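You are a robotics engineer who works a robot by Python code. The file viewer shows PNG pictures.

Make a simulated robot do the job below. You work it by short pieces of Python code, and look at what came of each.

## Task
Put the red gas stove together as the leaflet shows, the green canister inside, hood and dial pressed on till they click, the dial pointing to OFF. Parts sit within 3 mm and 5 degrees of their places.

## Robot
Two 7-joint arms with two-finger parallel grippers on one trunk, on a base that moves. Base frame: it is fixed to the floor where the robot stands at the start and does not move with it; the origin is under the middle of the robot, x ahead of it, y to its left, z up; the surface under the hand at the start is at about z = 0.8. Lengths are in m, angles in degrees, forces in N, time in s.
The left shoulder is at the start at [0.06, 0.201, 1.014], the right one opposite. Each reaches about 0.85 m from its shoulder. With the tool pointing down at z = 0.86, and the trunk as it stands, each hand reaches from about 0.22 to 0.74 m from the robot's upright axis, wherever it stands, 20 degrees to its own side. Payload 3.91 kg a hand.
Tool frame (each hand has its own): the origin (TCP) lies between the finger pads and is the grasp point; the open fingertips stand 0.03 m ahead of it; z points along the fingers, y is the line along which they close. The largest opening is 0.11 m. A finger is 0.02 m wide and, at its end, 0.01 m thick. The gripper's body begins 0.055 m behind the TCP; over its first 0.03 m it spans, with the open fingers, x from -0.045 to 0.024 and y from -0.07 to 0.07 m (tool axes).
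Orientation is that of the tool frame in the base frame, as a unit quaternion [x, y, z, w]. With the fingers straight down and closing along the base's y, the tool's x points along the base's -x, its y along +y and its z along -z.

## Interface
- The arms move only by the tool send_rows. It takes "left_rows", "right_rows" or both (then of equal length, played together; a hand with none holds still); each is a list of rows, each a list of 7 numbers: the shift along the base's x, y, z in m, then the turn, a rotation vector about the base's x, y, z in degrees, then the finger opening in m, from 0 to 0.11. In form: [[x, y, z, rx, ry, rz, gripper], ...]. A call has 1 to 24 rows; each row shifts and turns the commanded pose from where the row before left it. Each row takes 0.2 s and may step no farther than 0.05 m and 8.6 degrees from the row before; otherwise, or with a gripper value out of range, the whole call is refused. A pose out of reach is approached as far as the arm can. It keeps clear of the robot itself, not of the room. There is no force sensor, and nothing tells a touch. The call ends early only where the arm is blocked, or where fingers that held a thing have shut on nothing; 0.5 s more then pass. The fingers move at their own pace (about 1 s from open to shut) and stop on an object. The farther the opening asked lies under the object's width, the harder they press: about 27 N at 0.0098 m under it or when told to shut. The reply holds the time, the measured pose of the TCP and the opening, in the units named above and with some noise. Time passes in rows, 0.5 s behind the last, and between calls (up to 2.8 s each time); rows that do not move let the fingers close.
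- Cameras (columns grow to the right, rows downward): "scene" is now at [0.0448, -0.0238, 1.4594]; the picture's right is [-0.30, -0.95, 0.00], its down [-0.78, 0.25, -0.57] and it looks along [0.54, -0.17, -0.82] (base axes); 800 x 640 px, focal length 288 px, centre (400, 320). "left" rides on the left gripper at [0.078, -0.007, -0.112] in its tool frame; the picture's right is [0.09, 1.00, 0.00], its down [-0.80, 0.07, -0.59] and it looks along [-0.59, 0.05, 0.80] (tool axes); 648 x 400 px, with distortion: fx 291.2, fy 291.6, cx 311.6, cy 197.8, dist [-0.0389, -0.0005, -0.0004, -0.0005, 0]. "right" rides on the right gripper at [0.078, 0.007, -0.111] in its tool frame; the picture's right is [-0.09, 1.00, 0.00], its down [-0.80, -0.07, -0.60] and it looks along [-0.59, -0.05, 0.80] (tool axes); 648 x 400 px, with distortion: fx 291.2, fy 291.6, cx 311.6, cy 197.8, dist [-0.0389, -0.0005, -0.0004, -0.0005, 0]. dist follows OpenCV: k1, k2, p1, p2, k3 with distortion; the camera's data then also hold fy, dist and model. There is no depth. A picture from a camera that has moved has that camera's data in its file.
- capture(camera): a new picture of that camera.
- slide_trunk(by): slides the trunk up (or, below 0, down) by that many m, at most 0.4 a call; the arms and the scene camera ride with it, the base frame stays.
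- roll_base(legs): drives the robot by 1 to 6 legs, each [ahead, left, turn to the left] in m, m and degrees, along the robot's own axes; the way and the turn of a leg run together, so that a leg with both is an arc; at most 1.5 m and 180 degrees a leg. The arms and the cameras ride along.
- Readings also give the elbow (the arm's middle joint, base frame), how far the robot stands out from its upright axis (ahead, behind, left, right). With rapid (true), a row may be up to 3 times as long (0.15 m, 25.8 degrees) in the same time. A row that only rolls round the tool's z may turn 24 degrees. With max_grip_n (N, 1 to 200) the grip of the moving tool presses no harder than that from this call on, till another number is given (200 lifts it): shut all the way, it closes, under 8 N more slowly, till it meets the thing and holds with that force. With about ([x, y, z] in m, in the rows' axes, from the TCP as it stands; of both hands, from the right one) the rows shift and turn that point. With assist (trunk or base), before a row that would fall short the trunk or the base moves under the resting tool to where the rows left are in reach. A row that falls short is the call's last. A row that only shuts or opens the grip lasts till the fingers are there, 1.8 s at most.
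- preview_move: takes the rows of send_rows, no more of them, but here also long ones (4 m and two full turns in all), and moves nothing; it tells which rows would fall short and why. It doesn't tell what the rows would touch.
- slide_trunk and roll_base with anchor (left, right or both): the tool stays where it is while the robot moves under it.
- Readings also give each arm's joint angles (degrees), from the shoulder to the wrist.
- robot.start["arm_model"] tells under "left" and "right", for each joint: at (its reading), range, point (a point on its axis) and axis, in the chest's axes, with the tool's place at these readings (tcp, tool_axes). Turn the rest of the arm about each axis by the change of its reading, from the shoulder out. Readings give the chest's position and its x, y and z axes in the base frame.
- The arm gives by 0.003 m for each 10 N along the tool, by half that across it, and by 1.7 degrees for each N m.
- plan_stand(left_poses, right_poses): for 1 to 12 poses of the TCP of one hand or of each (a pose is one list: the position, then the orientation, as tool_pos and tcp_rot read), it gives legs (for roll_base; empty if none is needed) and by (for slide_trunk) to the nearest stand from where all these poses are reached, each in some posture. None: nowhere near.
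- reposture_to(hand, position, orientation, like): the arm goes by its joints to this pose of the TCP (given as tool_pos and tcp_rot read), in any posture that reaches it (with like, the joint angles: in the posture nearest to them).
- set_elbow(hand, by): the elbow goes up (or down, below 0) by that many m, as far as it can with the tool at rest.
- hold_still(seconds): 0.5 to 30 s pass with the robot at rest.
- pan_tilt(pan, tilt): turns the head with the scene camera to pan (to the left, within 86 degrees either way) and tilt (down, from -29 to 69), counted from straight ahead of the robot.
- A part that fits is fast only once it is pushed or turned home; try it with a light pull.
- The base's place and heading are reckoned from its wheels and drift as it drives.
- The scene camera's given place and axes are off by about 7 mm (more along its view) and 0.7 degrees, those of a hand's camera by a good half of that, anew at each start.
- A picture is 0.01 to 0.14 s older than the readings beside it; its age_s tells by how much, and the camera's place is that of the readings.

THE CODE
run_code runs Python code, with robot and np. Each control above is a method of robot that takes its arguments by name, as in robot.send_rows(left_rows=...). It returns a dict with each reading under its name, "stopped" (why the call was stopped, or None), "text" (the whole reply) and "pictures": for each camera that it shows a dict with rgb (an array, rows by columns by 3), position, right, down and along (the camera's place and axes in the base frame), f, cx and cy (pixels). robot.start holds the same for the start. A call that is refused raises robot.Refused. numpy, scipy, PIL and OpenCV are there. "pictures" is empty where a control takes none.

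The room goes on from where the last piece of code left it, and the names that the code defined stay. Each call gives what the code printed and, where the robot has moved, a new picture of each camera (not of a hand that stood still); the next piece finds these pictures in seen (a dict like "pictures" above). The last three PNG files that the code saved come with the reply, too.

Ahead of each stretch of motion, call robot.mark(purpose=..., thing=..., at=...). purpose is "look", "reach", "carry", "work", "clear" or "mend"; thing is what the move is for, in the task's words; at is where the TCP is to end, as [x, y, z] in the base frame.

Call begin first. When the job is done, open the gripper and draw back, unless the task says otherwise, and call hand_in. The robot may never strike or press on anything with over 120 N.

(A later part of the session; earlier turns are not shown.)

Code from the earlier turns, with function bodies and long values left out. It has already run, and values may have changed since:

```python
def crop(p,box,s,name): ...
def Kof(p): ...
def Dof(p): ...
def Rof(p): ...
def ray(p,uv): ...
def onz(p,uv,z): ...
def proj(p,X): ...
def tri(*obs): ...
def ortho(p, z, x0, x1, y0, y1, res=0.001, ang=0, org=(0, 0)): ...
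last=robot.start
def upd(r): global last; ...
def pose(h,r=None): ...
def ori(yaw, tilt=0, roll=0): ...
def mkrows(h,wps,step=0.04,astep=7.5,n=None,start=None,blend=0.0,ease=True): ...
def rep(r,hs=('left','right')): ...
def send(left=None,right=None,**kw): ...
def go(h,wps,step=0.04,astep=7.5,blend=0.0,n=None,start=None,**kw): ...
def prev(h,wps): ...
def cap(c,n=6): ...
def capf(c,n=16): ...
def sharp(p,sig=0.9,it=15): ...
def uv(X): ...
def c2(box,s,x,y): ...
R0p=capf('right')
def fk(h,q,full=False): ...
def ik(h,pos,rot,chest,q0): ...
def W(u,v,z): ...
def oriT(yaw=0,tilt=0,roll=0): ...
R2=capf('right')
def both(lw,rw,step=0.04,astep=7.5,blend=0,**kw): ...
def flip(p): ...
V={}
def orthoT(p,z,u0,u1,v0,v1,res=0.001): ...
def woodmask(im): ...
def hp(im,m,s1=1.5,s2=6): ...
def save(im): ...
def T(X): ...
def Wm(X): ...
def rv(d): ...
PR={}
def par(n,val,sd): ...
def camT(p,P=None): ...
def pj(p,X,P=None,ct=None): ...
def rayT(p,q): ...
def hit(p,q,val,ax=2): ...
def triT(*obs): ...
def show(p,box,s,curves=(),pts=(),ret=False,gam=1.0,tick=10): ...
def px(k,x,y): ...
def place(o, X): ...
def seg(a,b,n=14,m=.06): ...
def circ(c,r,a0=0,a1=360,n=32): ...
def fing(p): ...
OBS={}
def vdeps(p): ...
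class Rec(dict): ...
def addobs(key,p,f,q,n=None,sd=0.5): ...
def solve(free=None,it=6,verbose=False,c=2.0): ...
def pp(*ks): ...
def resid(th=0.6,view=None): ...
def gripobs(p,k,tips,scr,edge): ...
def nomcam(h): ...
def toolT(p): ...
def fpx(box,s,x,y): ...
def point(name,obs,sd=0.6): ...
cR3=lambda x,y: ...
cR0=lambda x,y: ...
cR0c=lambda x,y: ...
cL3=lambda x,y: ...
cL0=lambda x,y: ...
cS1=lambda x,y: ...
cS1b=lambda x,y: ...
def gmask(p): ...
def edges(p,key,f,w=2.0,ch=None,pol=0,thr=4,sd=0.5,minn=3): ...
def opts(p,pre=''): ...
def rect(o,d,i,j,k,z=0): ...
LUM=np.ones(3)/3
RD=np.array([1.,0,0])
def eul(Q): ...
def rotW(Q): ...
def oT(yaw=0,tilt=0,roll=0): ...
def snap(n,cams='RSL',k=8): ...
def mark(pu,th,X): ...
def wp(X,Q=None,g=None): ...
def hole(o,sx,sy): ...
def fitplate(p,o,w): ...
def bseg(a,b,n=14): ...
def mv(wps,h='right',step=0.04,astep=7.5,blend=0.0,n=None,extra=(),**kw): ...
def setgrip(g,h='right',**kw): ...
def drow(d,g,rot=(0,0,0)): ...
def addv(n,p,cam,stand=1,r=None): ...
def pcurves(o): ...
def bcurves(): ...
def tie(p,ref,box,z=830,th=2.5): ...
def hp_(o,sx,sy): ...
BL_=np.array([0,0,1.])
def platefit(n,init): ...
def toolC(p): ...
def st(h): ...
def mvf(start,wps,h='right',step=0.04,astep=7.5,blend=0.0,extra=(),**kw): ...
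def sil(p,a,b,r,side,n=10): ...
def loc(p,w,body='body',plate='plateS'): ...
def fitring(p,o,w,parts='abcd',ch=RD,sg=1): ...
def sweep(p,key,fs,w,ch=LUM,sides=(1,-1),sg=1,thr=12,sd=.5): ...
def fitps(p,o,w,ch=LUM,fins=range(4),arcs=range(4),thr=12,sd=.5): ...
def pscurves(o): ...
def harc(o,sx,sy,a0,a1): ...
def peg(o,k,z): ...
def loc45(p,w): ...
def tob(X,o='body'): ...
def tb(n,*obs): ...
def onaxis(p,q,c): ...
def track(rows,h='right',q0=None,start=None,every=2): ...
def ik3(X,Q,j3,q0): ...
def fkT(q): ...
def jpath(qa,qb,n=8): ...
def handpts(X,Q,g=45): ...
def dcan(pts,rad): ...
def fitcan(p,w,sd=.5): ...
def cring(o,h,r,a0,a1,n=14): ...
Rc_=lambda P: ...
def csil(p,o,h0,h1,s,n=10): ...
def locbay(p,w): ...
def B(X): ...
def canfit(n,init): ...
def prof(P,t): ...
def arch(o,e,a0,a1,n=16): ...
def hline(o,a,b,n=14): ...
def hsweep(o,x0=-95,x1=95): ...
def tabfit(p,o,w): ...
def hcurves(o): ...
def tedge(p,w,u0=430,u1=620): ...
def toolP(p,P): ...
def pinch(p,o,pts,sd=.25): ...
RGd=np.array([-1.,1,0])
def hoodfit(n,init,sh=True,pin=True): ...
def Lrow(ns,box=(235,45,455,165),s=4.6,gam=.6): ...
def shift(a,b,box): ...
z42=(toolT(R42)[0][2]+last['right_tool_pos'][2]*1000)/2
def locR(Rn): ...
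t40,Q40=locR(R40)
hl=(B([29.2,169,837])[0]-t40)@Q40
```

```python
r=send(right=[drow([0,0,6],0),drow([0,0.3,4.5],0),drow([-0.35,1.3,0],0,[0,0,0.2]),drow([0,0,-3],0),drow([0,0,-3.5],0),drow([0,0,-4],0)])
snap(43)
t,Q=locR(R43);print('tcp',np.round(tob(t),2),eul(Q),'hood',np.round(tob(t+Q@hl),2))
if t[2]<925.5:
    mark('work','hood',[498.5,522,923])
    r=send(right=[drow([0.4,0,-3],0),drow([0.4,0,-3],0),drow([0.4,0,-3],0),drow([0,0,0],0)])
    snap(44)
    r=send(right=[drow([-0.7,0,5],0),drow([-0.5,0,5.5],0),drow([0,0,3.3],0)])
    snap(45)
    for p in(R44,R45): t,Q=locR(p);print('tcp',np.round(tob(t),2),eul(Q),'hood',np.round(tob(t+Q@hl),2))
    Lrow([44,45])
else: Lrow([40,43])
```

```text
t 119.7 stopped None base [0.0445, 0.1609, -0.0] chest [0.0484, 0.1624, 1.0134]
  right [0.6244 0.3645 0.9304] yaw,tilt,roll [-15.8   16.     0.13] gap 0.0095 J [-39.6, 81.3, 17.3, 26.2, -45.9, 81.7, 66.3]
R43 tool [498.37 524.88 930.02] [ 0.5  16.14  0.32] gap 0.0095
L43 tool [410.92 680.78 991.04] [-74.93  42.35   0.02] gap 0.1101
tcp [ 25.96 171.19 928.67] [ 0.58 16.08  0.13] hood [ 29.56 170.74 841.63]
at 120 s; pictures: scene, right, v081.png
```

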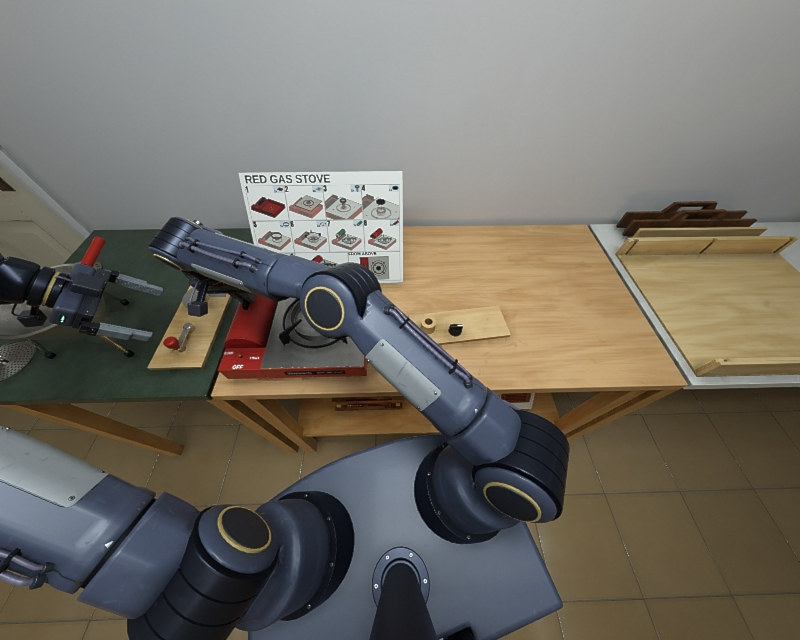

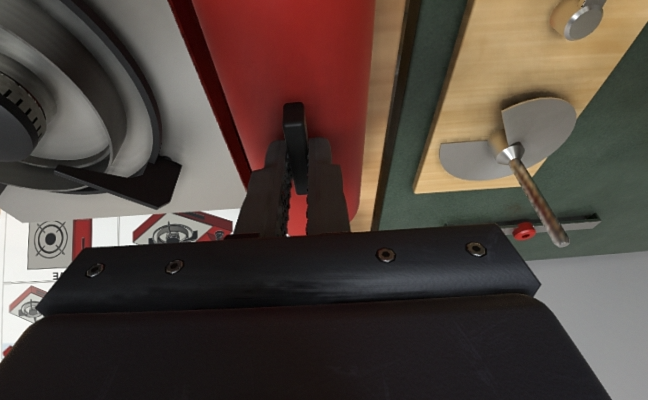

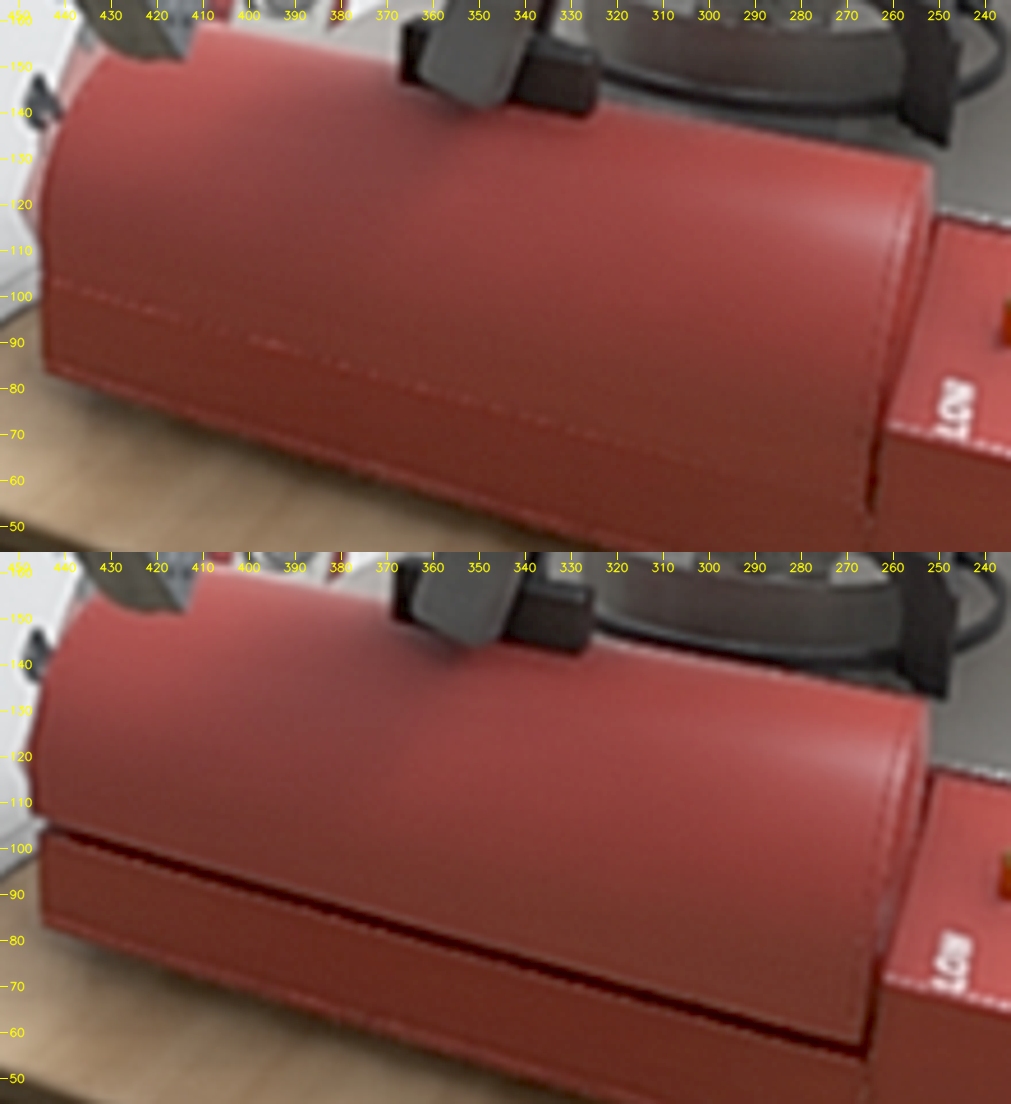

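```python
r=send(right=[drow([0,0,6],0),drow([-0.25,-1.4,0],0,[0,0,-0.25])])
snap(44)
t,Q=locR(R44);print('tcp',np.round(tob(t),2),eul(Q),'hood',np.round(tob(t+Q@hl),2))
```

```text
t 120.8 stopped None base [0.0445, 0.1608, -0.0] chest [0.0488, 0.1623, 1.0132]
  right [0.6249 0.3614 0.9295] yaw,tilt,roll [-15.79  15.9   -0.  ] gap 0.0095 J [-39.3, 80.8, 17.2, 27.2, -45.7, 81.5, 66.6]
R44 tool [498.41 523.11 929.3 ] [ 0.33 15.95  0.16] gap 0.0095
L44 tool [411.23 680.67 991.12] [-74.94  42.34   0.01] gap 0.1101
tcp [ 26.12 168.97 928.18] [ 0.46 15.84  0.01] hood [ 29.36 168.33 841.13]
at 121 s; pictures: scene
```

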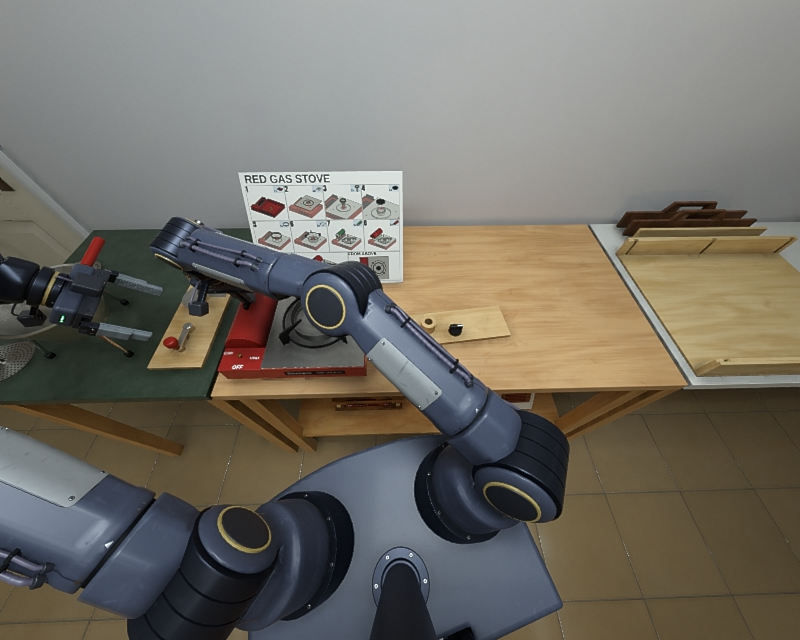

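```python
r=send(right=[drew for drew in [drow([0,0.3,-1.5],0),drow([0,0,-2],0),drow([0,0,-2.5],0)]])
snap(45)
t,Q=locR(R45);print('tcp',np.round(tob(t),2),eul(Q),'hood',np.round(tob(t+Q@hl),2))
if t[2]<925.5:
    mark('work','hood',[498.5,522,923])
    r=send(right=[drow([0.4,0,-3],0),drow([0.4,0,-3],0),drow([0.4,0,-3],0),drow([0,0,0],0)])
    snap(46)
    r=send(right=[drow([-0.7,0,5],0),drow([-0.5,0,5.5],0),drow([0,0,3.3],0)])
    snap(47)
    for p in(R46,R47): t,Q=locR(p);print('tcp',np.round(tob(t),2),eul(Q),'hood',np.round(tob(t+Q@hl),2))
    Lrow([46,47])
else: Lrow([40,45])
```

```text
t 121.7 stopped None base [0.0445, 0.1609, -0.0] chest [0.0483, 0.1621, 1.0133]
  right [0.623  0.364  0.9252] yaw,tilt,roll [-15.71  16.1    0.25] gap 0.0095 J [-39.3, 80.9, 17.1, 27.8, -45.8, 80.8, 67.0]
R45 tool [497.83 522.02 925.68] [ 0.33 16.    0.29] gap 0.0095
L45 tool [410.97 680.59 991.11] [-74.95  42.33   0.03] gap 0.1101
tcp [ 25.48 169.34 924.09] [ 0.47 15.97  0.14] hood [ 28.92 168.9  837.05]
t 122.5 stopped None base [0.0445, 0.1609, -0.0] chest [0.0472, 0.1603, 1.0137]
  right [0.6229 0.364  0.9251] yaw,tilt,roll [-15.74  16.29   0.52] gap 0.0095 J [-39.2, 80.9, 16.9, 28.1, -45.8, 80.3, 67.2]
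R46 tool [497.92 522.73 924.55] [ 0.29 16.33  0.53] gap 0.0095
L46 tool [410.54 680.37 991.3 ] [-74.97  42.33   0.07] gap 0.1101
t 123.3 stopped None base [0.0445, 0.1609, -0.0] chest [0.0494, 0.1609, 1.0126]
  right [0.623  0.3641 0.9251] yaw,tilt,roll [-15.69  16.11   0.13] gap 0.0095 J [-39.4, 80.7, 16.7, 28.0, -45.6, 80.8, 67.1]
R47 tool [498.49 521.86 924.22] [ 0.37 16.13  0.09] gap 0.0095
L47 tool [411.79 680.73 989.41] [-74.81  42.34  -0.02] gap 0.1101
tcp [ 25.24 169.25 923.89] [ 0.44 16.27  0.36] hood [ 29.13 169.12 836.86]
tcp [ 25.5  169.41 923.85] [ 0.55 16.11 -0.04] hood [ 29.15 168.7  836.82]
at 123 s; pictures: scene, right, v082.png
```

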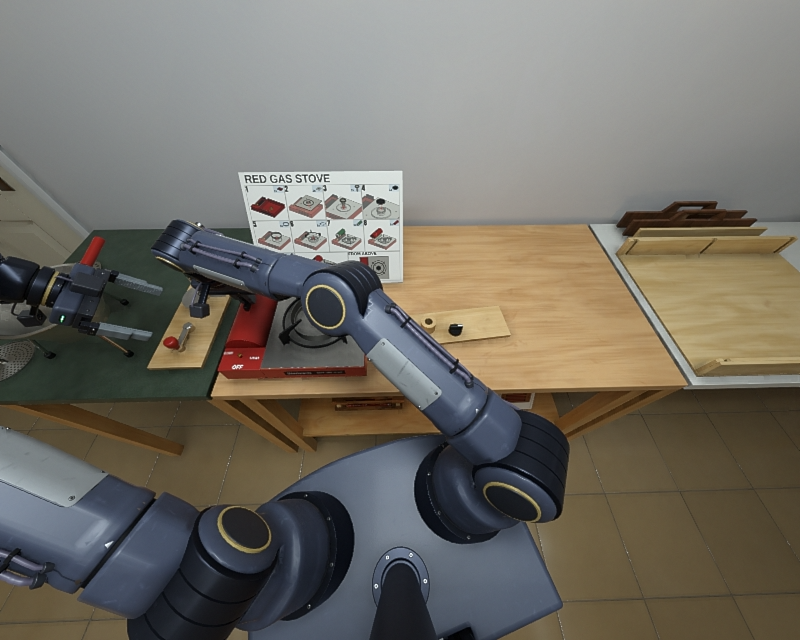

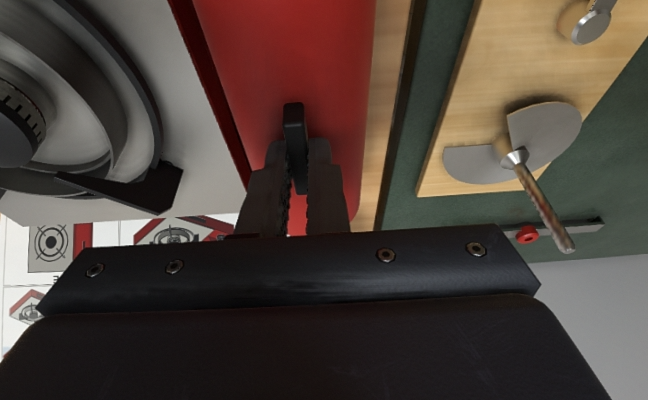

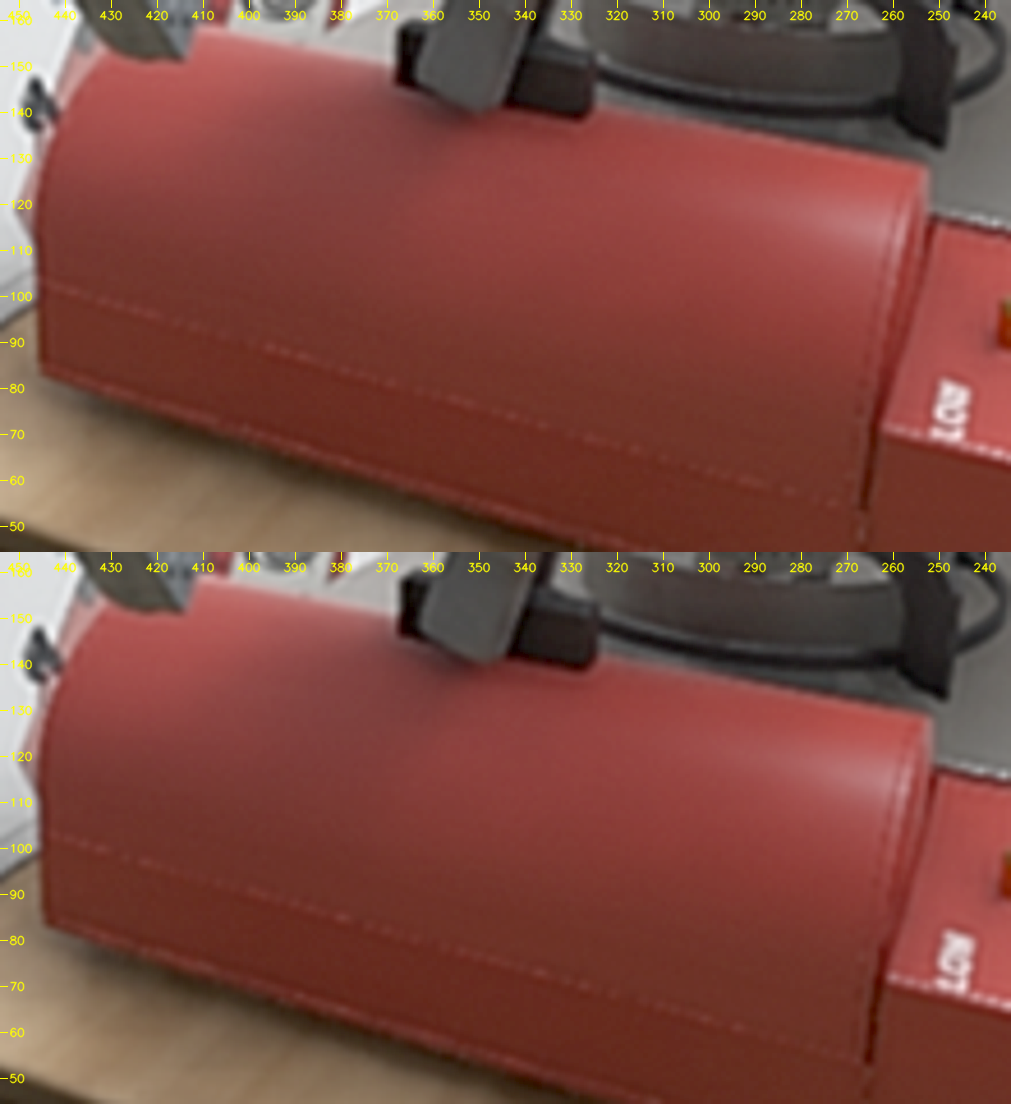

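```python
mark('clear','hood',[492,522,960])
r=send(right=[drow([0,0,0],0.03)])
snap(48)
t,Q=locR(R48);print('tcp',np.round(tob(t),2),eul(Q));t48,Q48=t,Q
print('mark in',triT(px(31,293,600),px(20,1023,581),px(6,470,851)));print('mark out',triT(px(31,461,590),px(20,1105,577),px(6,518,859)))
par('dial',[462,4,811,0],[15,15,1,8]);par('dialD',[19,14,17,4.5,30],[3,5,3,1.5,6])
mi=triT(px(31,293,600),px(20,1023,581),px(6,470,851))[0];PR['dial'][:2]=mi[:2]+[0,2];PR['dialD'][4]=mi[2]-811
def dialfit(p,o,w,ch=RD,parts='btr',thr=10):
    c=camT(p)[0]-PR[o][:3];a=np.degrees(np.arctan2(c[1],c[0]))-PR[o][3]
    if 'b' in parts: edges(p,'dB',lambda P:place(P[o],circ([0,0,0],P['dialD'][0],a-75,a+75,16)),w,ch,1,thr=thr)
    return a
for w in(6,3,2,1.5):
    for p in(R14,R9,R2,R0p): dialfit(p,'dial',w if p['name'] in('R14','R9') else 2)
    edges(R14,'dT',lambda P:place(P['dial'],circ([0,0,P['dialD'][1]],P['dialD'][0],-30,50,10)),w,RD,1)
    edges(R9,'dT',lambda P:place(P['dial'],circ([0,0,P['dialD'][1]],P['dialD'][0],-50,30,10)),w,RD,1)
    edges(R14,'dT2',lambda P:place(P['dial'],circ([0,0,P['dialD'][1]],P['dialD'][0],160,240,10)),w,BL_,-1,thr=3)
    solve(['dial','dialD'],it=4)
par('markD',[2,16],5)
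for k,q,j in[(31,(293,600),0),(20,(1023,581),0),(31,(461,590),1),(20,(1105,577),1)]:
    p,qq=px(k,*q);addobs('dm%d'%j,p,lambda P,j=j:place(P['dial'],[0,-P['markD'][j],P['dialD'][4]]),qq,sd=.4)
for w in(3,2,1.5):
    edges(R14,'dR',lambda P:place(P['dial'],seg((-P['dialD'][3],14,P['dialD'][1]),(-P['dialD'][3],-14,P['dialD'][1]),12)),w,BL_,1,thr=3)
    edges(R9,'dR',lambda P:place(P['dial'],seg((-P['dialD'][3],14,P['dialD'][1]),(-P['dialD'][3],-14,P['dialD'][1]),12)),w,BL_,1,thr=2)
    edges(R14,'dR2',lambda P:place(P['dial'],seg((P['dialD'][3]-.3,8,P['dialD'][4]-.3),(P['dialD'][3]-.3,15,P['dialD'][4]-.3),5)),w,RD,1)
    edges(R9,'dR2',lambda P:place(P['dial'],seg((P['dialD'][3]-.3,-15,P['dialD'][4]-.3),(P['dialD'][3]-.3,-9,P['dialD'][4]-.3),5)),w,RD,1)
    solve(['dial','dialD','markD'],it=4)
pp('dial','dialD','markD');resid(.45,['R14','R9'])
def dcurves(o):
    r_,h,l,t,H=PR['dialD'];bx=np.array([[t,l],[t,-l],[-t,-l],[-t,l],[t,l]])
    return [place(PR[o],circ([0,0,z],r_)) for z in(0,h)]+[place(PR[o],np.c_[bx,np.full(5,z)]) for z in(h,H)]
show(R14,(385,35,490,125),9,dcurves('dial'),gam=.6)
show(R26,(490,165,610,270),10,gam=.8)
```

```text
t 124.3 stopped None base [0.0445, 0.1609, -0.0] chest [0.0494, 0.162, 1.0144]
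  right [0.6227 0.3625 0.9286] yaw,tilt,roll [-15.67  16.13   0.02] gap 0.0303 J [-38.7, 81.1, 20.5, 27.5, -49.2, 81.9, 67.4]
R48 tool [497.48 522.08 928.39] [ 0.37 16.05  0.07] gap 0.0303
L48 tool [411.53 680.56 989.41] [-74.81  42.34  -0.01] gap 0.1101
tcp [ 25.49 169.09 927.64] [ 0.54 15.99 -0.08]
mark in (array([464.4,   3.1, 837.6]), [array([0., 0.]), array([-0. , -0.2]), array([-0.1,  0.3])])
mark out (array([464.2, -10.6, 837.4]), [array([ 0. , -0.1]), array([0.1, 0.3]), array([-0.1, -0.2])])
dial [464.24   5.73 806.65   0.14] +- [0.09 0.1  0.35 0.31]
dialD [16.22 15.69 17.    4.71 30.65] +- [0.07 0.42 3.   0.08 0.4 ]
markD [ 2.62 16.32] +- [0.2  0.19]
('R14', 'pssho0-1') 3 mean 0.26 rms 0.51
('R14', 'dB') 11 mean -0.43 rms 0.65
('R9', 'dB') 15 mean -0.33 rms 0.65
('R14', 'dT') 10 mean 0.01 rms 0.64
('R14', 'dT2') 10 mean 0.54 rms 0.55
at 124 s; pictures: scene, right, v083.png, v084.png
```

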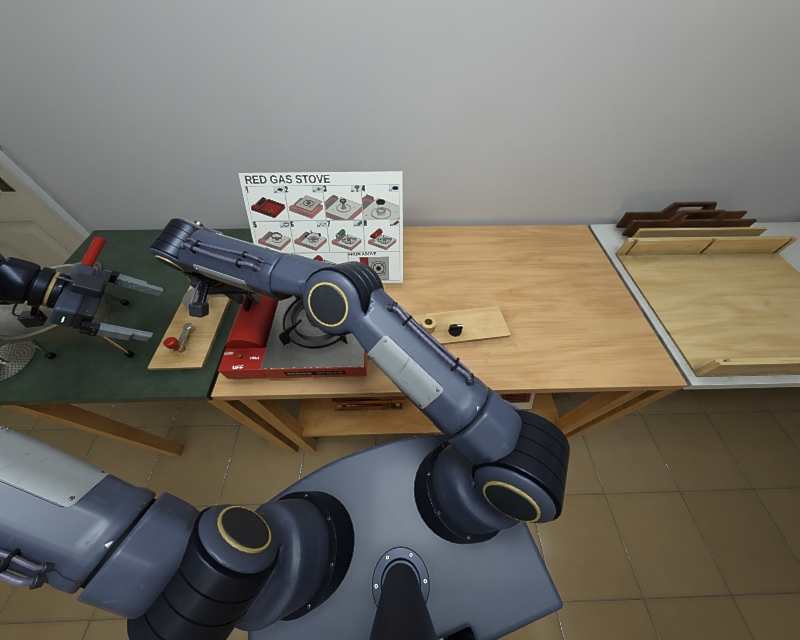

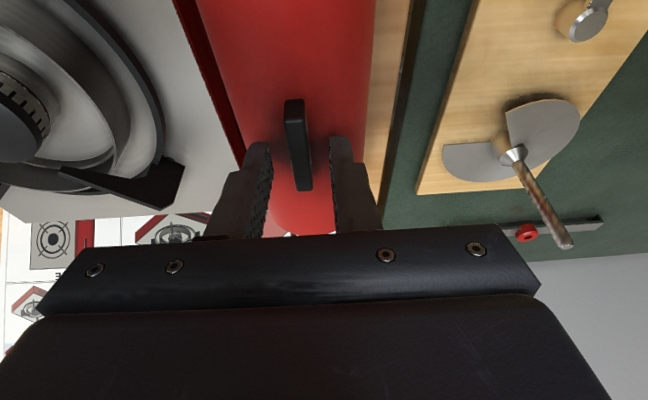

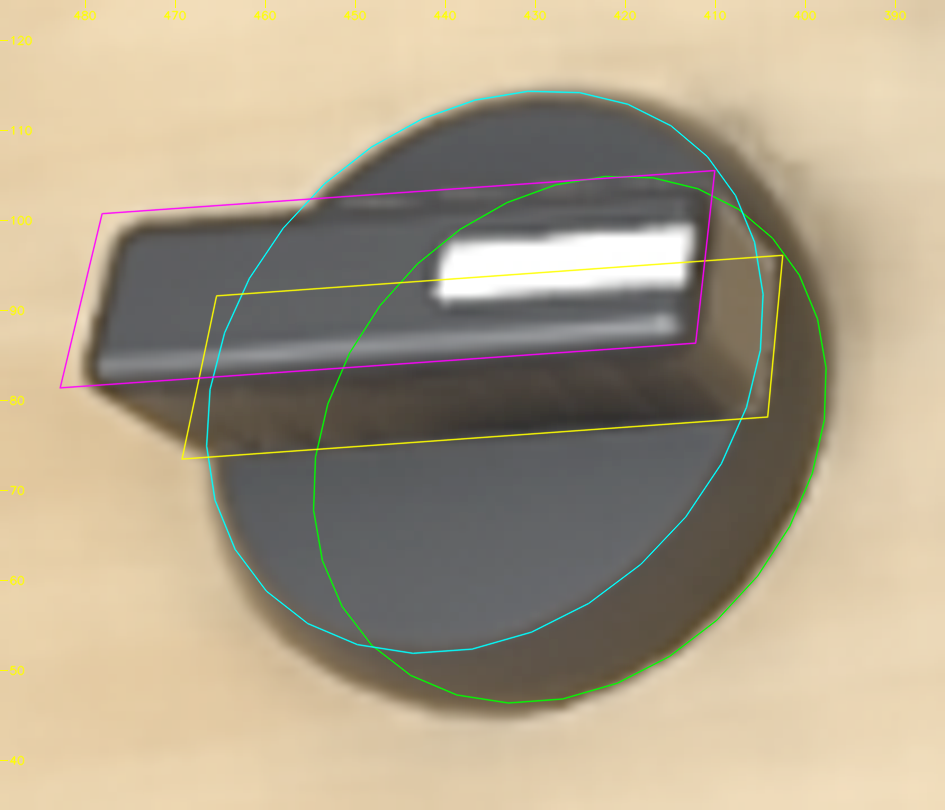

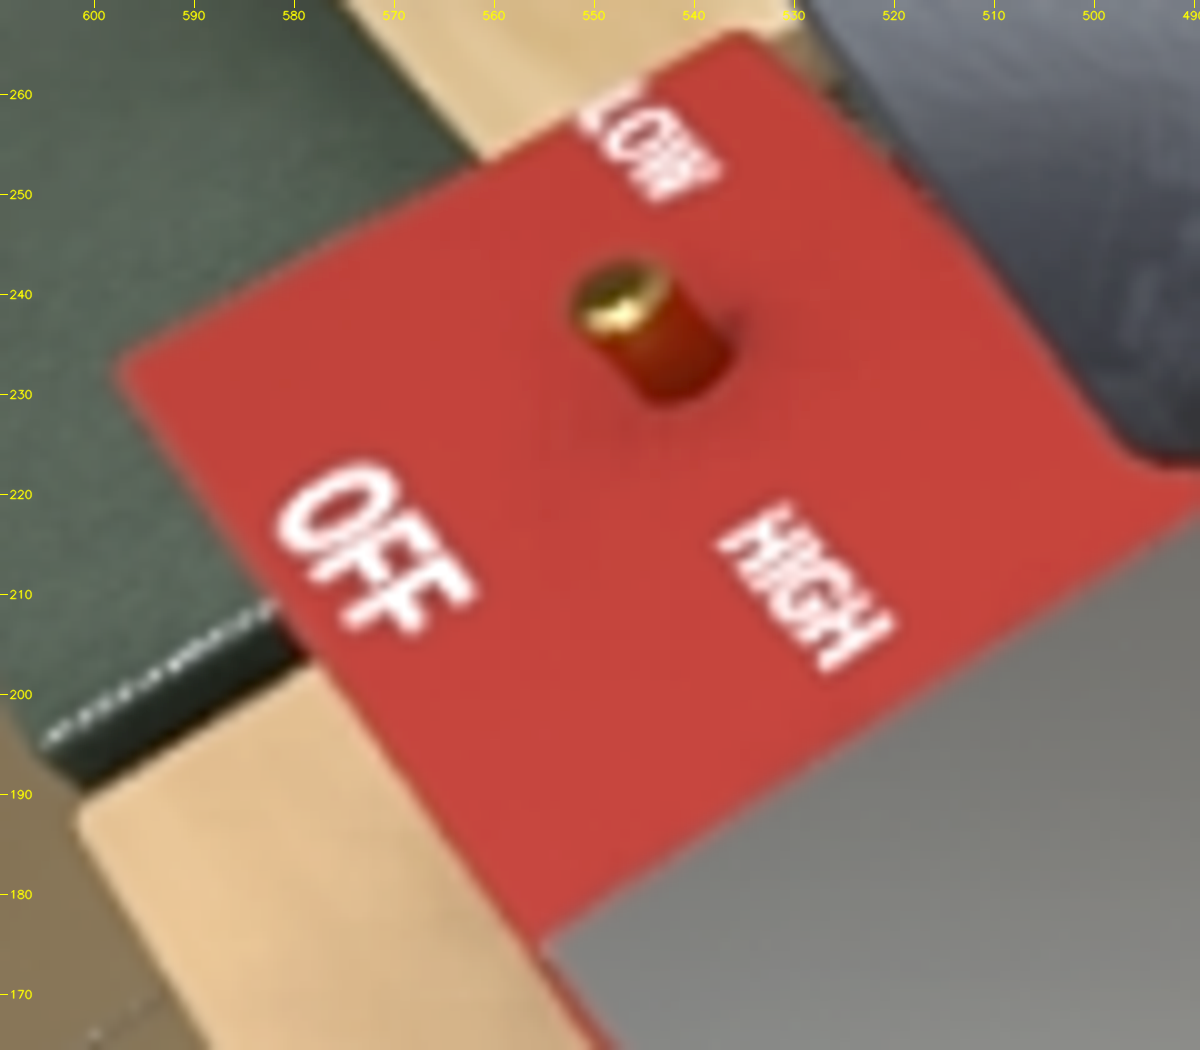

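```python
print('OFF',tob(hit(*px(84,377,552),856.8)),'stem',tob(hit(*px(84,685,352),856.8)))
cs=(np.array([497.3,520.3,928]),oT(0.45,16))
w=[wp([490,515,955]),wp([480,440,965]),wp([468,200,950]),wp([464.2,10,905],oT(90,0)),wp([464.2,5.7,878])]
t=prev('right',w+[wp([464.2,5.7,853]),wp([460,5.7,900]),wp([380,250,960]),wp([370,521,950],oT(.43)),wp([370,521,890])])
if 'every row' in t:
    mark('reach','dial',[464.2,5.7,853.3])
    r=mvf(cs,w,step=0.045,astep=8.3,blend=.4)
    snap(49)
    show(R49,(230,50,380,200),8,gam=.6)
    show(sharp(L49,.9,10),(185,5,465,200),5.5,gam=.8)
```

```text
OFF [-127.3064  169.6773  856.8   ] stem [-100.5114  171.9649  856.8   ]
every row is in reach
t 129.6 stopped None base [0.0445, 0.1609, -0.0] chest [0.0492, 0.161, 1.0128]
  right [ 0.4493 -0.1241  0.8764] yaw,tilt,roll [73.49 -0.02  0.16] gap 0.0303 J [34.0, 24.6, 30.8, 113.4, -42.7, 51.7, -50.2]
R49 tool [465.9    7.   875.84] [89.61  0.05  0.23] gap 0.0303
L49 tool [410.57 678.87 989.88] [-74.8   42.24  -0.07] gap 0.1101
at 130 s; pictures: scene, right, v085.png, v086.png
```

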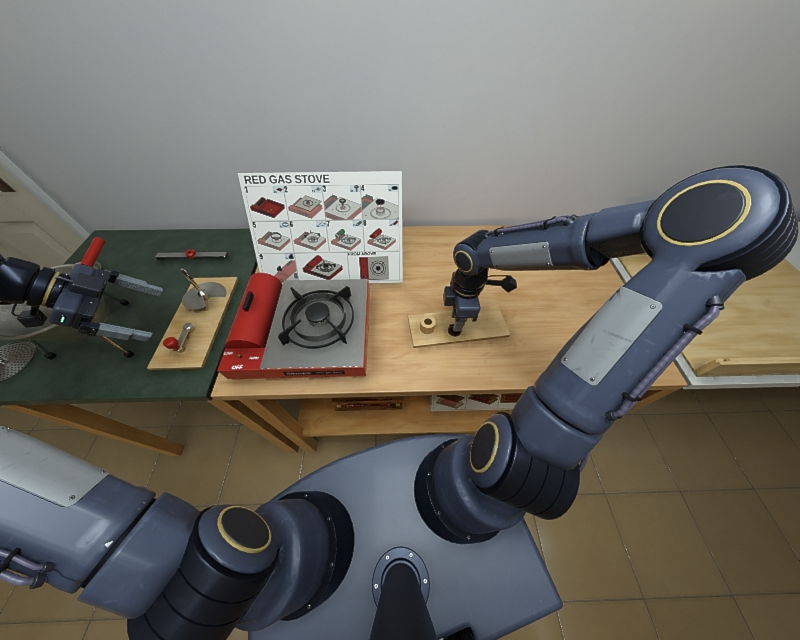

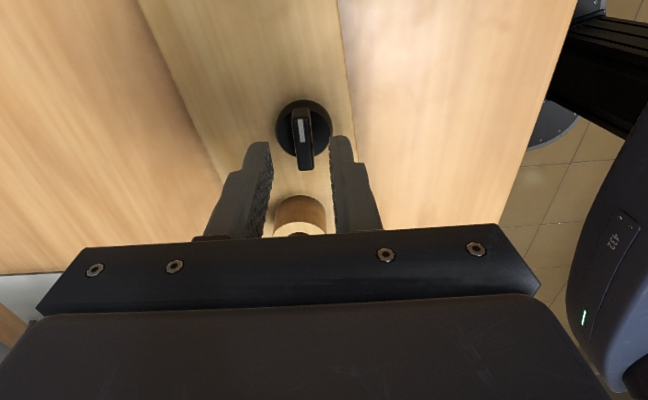

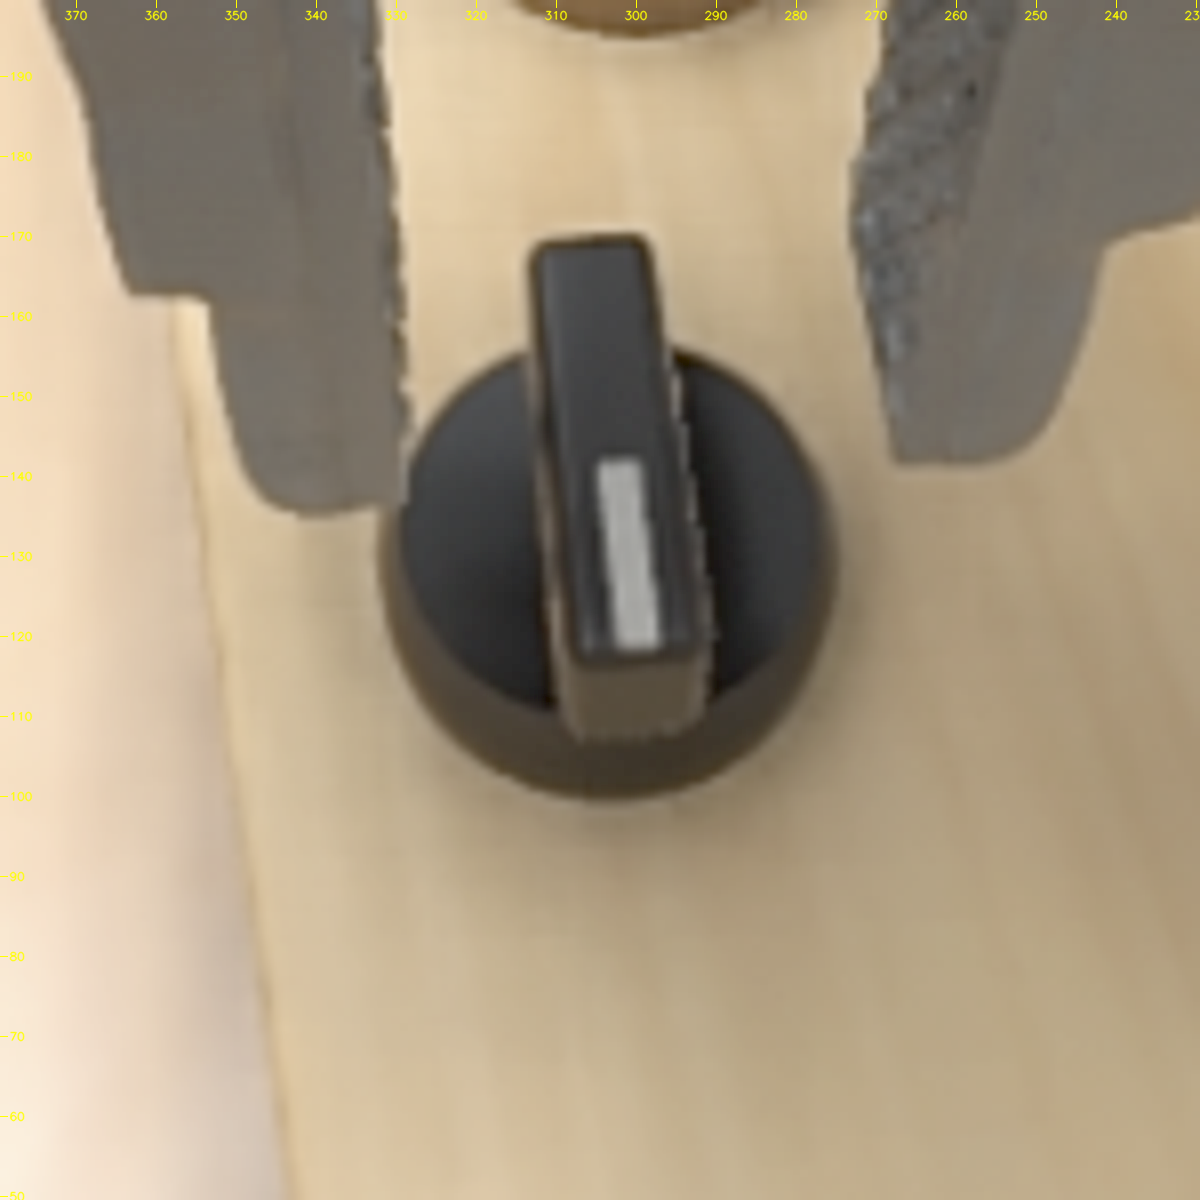

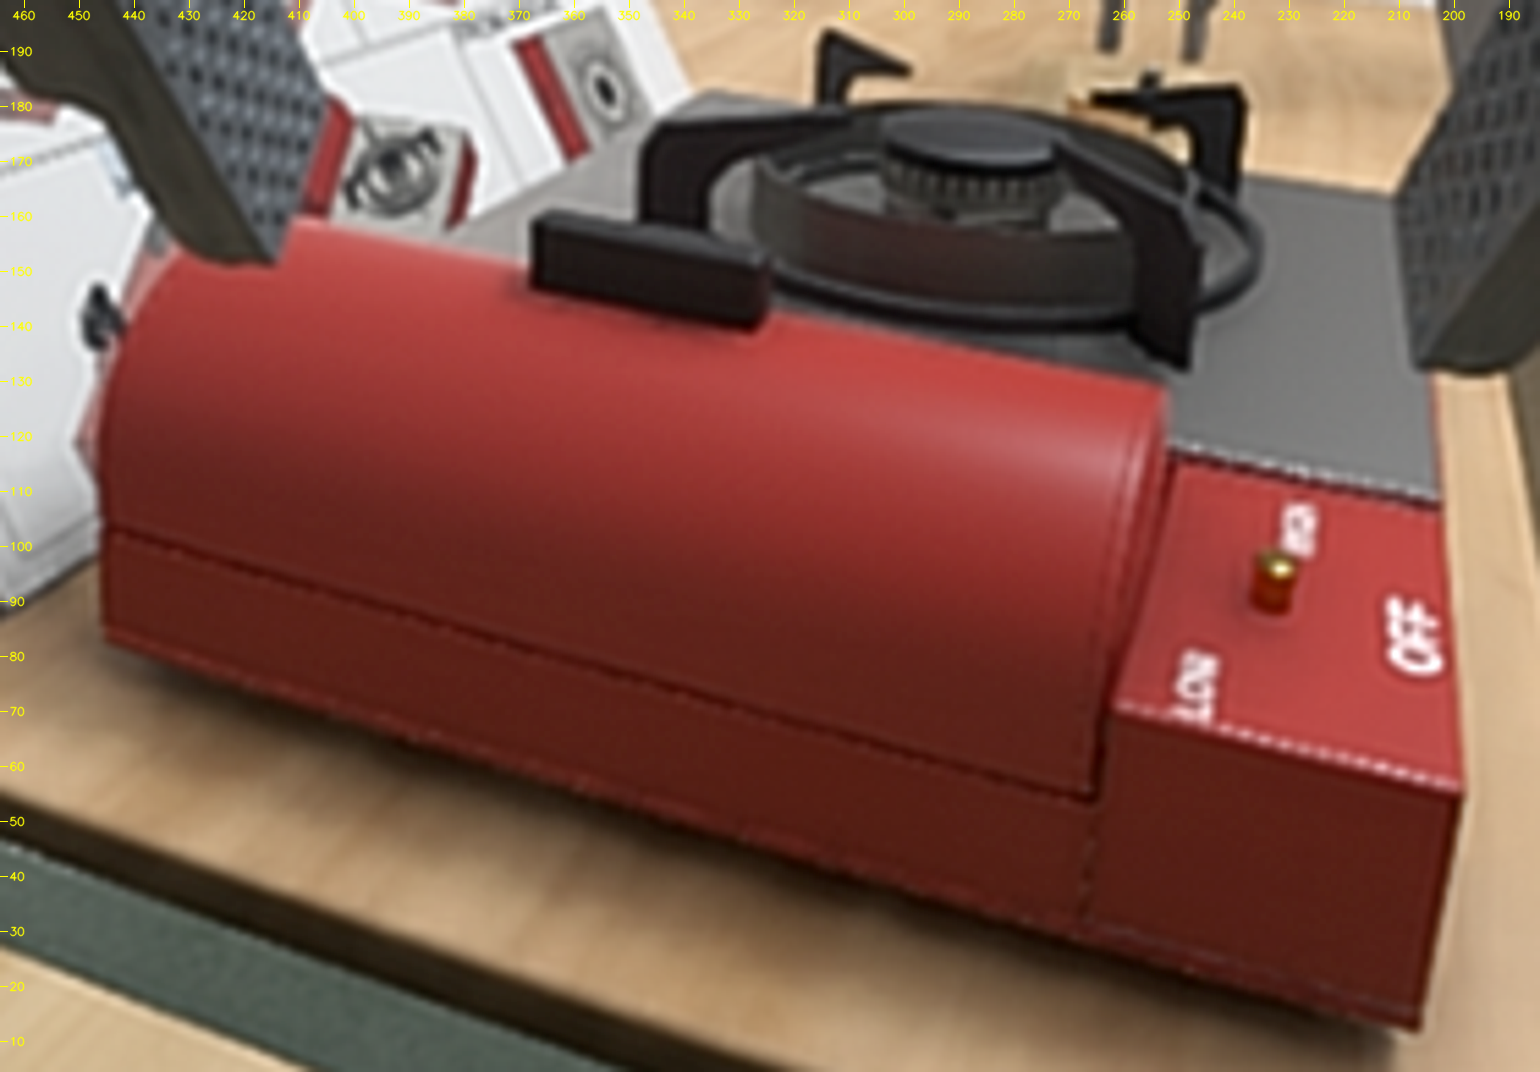

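```python
def hoodL(n):
    Ln=V['L%d'%n];tie(Ln,L34,(190,5,520,200));solve(['v_L%d'%n],it=3)
    par('hx',list(B([29.2,169,837])[0])+[0.43,0,0],[3,.001,5,.001,.001,3])
    for w in(3,2):
        for j,(a,b) in enumerate(((-100,-32),(32,100))):
            X=hsweep('hx',a,b)(PR);k=np.argmax([pj(Ln,x)[:,1].mean()-.15*pj(Ln,x)[:,0].mean() for x in X]);edges(Ln,'xT%d'%j,lambda P,k=k,a=a,b=b:hsweep('hx',a,b)(P)[k],w,RGd,thr=8)
        edges(Ln,'xAF',arch('hx',-1,130,165,8),w,RGd,thr=6)
        solve(['hx'],it=3)
    e=edges(Ln,'xb',bseg(lambda P:(120,212,-49),lambda P:(-125,212,-49),30),2.5,RGd,thr=2);rb=OBS[(Ln['name'],'xb')]['res'](PR).mean()*.5
    print(n,np.round(tob(PR['hx'][:3]),2),round(PR['hx'][5],2),'body bottom edge resid',round(rb,2))
    for k in [k for k in OBS if k[1].startswith('x')]: OBS.pop(k)
for n in(38,39,40,45,46,47,48,49): hoodL(n)
Lrow([47,48,49],box=(235,40,455,165),s=4)
```

```text
tie L38 18 [0.1795 0.6959]
38 [ 29.25 169.   838.1 ] 0.01 body bottom edge resid 1.1
tie L39 21 [0.2612 0.1696]
39 [ 29.41 169.   837.31] 0.15 body bottom edge resid 0.71
tie L40 18 [-0.2025  0.9896]
40 [ 29.64 169.   837.63] 0.07 body bottom edge resid 0.77
tie L45 23 [-0.1222  0.2162]
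45 [ 29.33 169.   837.88] 0.29 body bottom edge resid 0.87
tie L46 24 [0.4951 0.6869]
46 [ 29.43 169.   837.9 ] 0.24 body bottom edge resid 0.91
tie L47 26 [-0.1475  0.5825]
47 [ 29.35 169.   837.68] 0.24 body bottom edge resid 0.86
tie L48 23 [0.1922 0.4926]
48 [ 29.28 169.   838.72] 0.23 body bottom edge resid 0.81
tie L49 59 [-0.022   0.2663]
49 [ 29.64 169.   839.  ] 0.27 body bottom edge resid 0.96
at 130 s; pictures: v087.png
```

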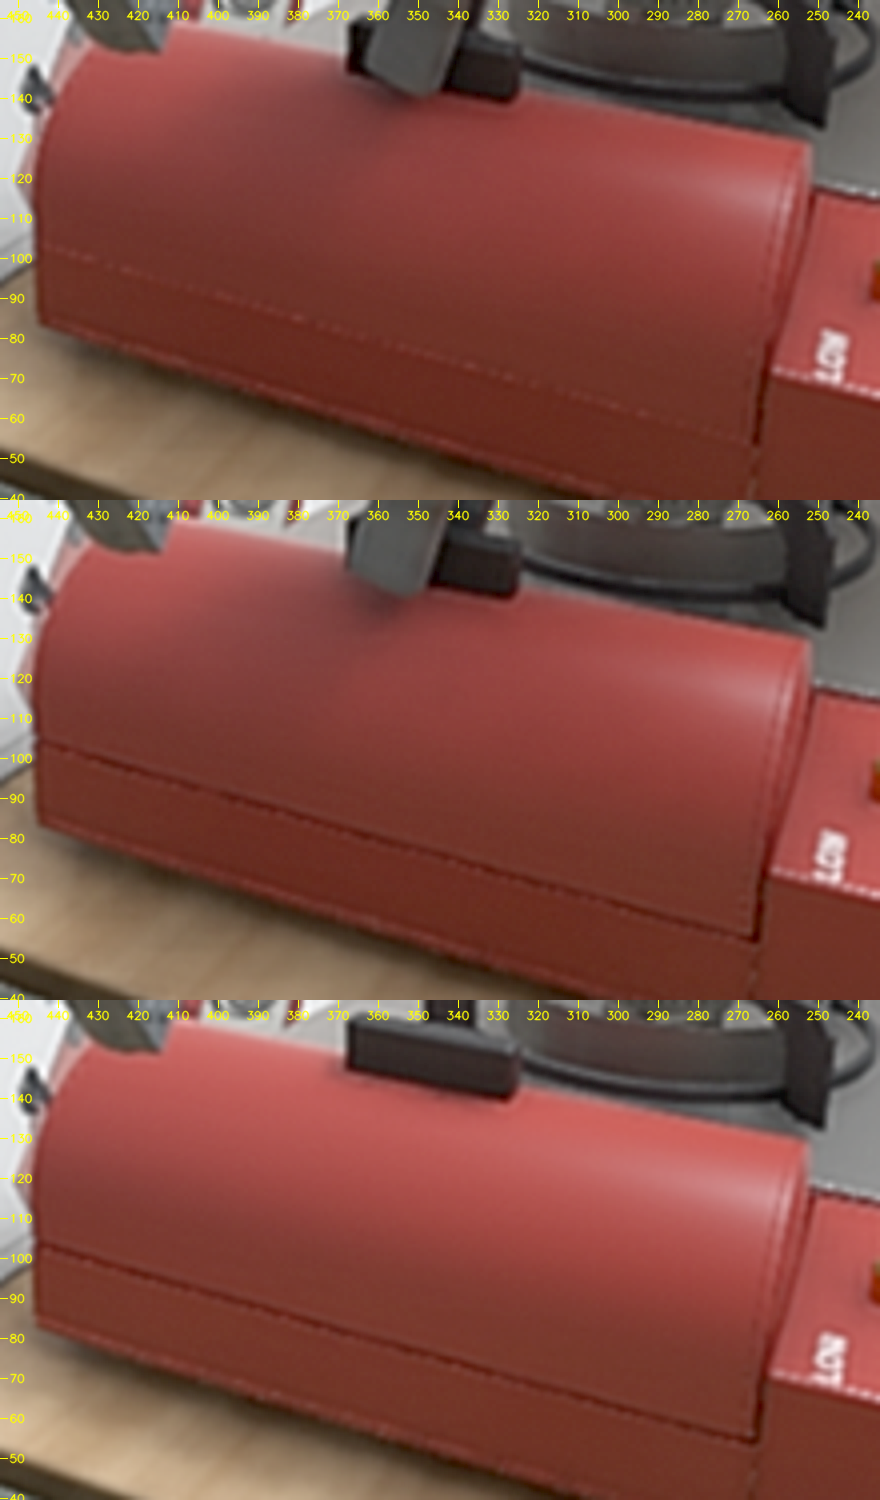

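```python
for n in(45,46,47,48): print(n,'console',shift(L48,V['L%d'%n],(200,50,250,112)),'leaflet',shift(L48,V['L%d'%n],(455,100,500,170)))
cs=(np.array([464.2,5.7,878]),oT(90,0))
mark('mend','hood',[497.5,521.9,925.3])
r=mvf(cs,[wp([464.2,10,905]),wp([468,200,950]),wp([480,440,965]),wp([493,518,958],oT(0.45,16)),wp([497.3,520.3,942]),wp([497.3,520.3,925.5])],step=0.045,astep=8.3,blend=.3)
snap(50)
t,Q=locR(R50);print('tcp',np.round(tob(t),2),eul(Q),'hood if held as before',np.round(tob(t+Q@hl),2));hoodL(50)
```

```text
45 console [ 0.24 -0.31] leaflet [0.64 0.24]
46 console [ 0.6  -0.43] leaflet [ 0.56 -0.35]
47 console [-0.22  0.03] leaflet [-0.09  0.12]
48 console [0. 0.] leaflet [-0. -0.]
t 135.1 stopped None base [0.0445, 0.1609, -0.0] chest [0.049, 0.1614, 1.0154]
  right [0.6259 0.3648 0.9243] yaw,tilt,roll [-15.77  16.03  -0.1 ] gap 0.0303 J [-39.9, 81.3, 14.5, 26.9, -43.4, 80.9, 66.4]
R50 tool [498.98 522.87 924.14] [ 0.26 15.96 -0.15] gap 0.0303
L50 tool [411.38 680.21 988.83] [-74.83  42.3   -0.12] gap 0.1101
tcp [ 26.5  169.5  923.36] [ 0.4  15.89 -0.3 ] hood if held as before [ 29.81 168.4  836.32]
tie L50 22 [-0.1298  0.2285]
50 [ 29.45 169.   838.58] 0.28 body bottom edge resid 0.82
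at 135 s; pictures: scene, right
```

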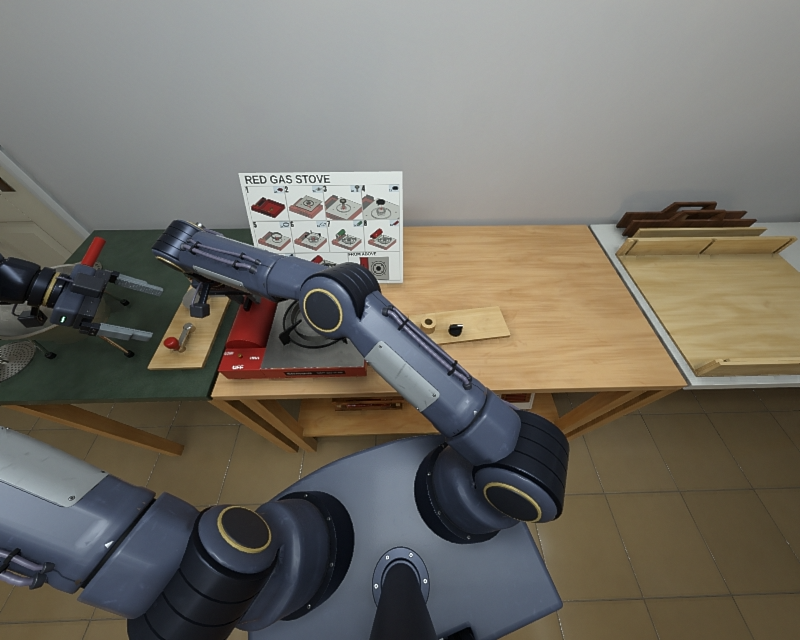

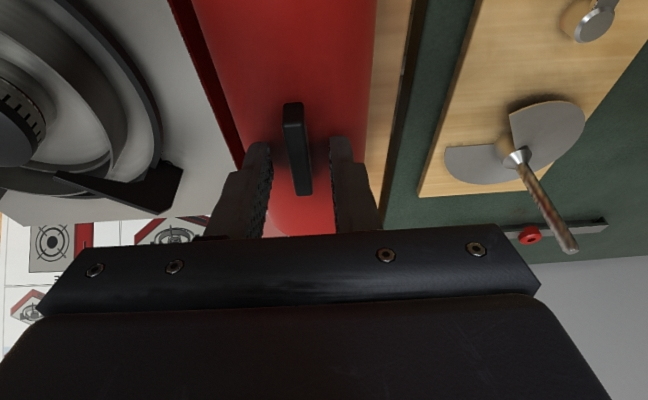

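```python
def stat(n):
    snap(n);t,Q=locR(V['R%d'%n]);print('tcp',np.round(tob(t),2),eul(Q),'hood',np.round(tob(t+Q@hl),2));hoodL(n);return t,Q
r=send(right=[drow([-0.7,0,1.0],0.024,[0.2,0,0]),drow([0,0,0],0)])
t,Q=stat(51);t51,Q51=t,Q
r=send(right=[drow([0,0,2.0],0)])
t,Q=stat(52)
Lrow([51,52])
```

```text
t 135.8 stopped None base [0.0445, 0.1609, -0.0] chest [0.049, 0.1615, 1.0154]
  right [0.623  0.3614 0.9252] yaw,tilt,roll [-15.95  15.96   0.38] gap 0.0097 J [-39.6, 80.0, 14.6, 29.2, -43.3, 79.7, 67.2]
R51 tool [498.54 519.81 925.93] [ 0.07 16.04  0.42] gap 0.0097
L51 tool [411.35 680.3  988.74] [-74.82  42.31  -0.13] gap 0.1101
tcp [ 25.58 167.68 924.88] [ 0.21 15.97  0.31] hood [ 29.01 167.47 837.84]
tie L51 18 [0.1911 0.9467]
51 [ 29.24 169.   838.85] 0.22 body bottom edge resid 0.81
t 136.6 stopped None base [0.0445, 0.1609, -0.0] chest [0.0491, 0.1614, 1.0154]
  right [0.6226 0.3617 0.9285] yaw,tilt,roll [-16.05  15.98   0.28] gap 0.0091 J [-39.7, 80.1, 14.6, 28.8, -43.2, 80.1, 67.1]
R52 tool [497.58 521.46 927.81] [ 0.11 15.92  0.39] gap 0.0091
L52 tool [411.48 680.13 988.83] [-74.83  42.3   -0.13] gap 0.1101
tcp [ 25.31 168.16 926.58] [ 0.25 15.89  0.22] hood [ 28.62 167.82 839.53]
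tie L52 27 [-0.0839  0.3755]
52 [ 29.17 169.   840.73] 0.27 body bottom edge resid 0.83
at 137 s; pictures: scene, right, v088.png
```

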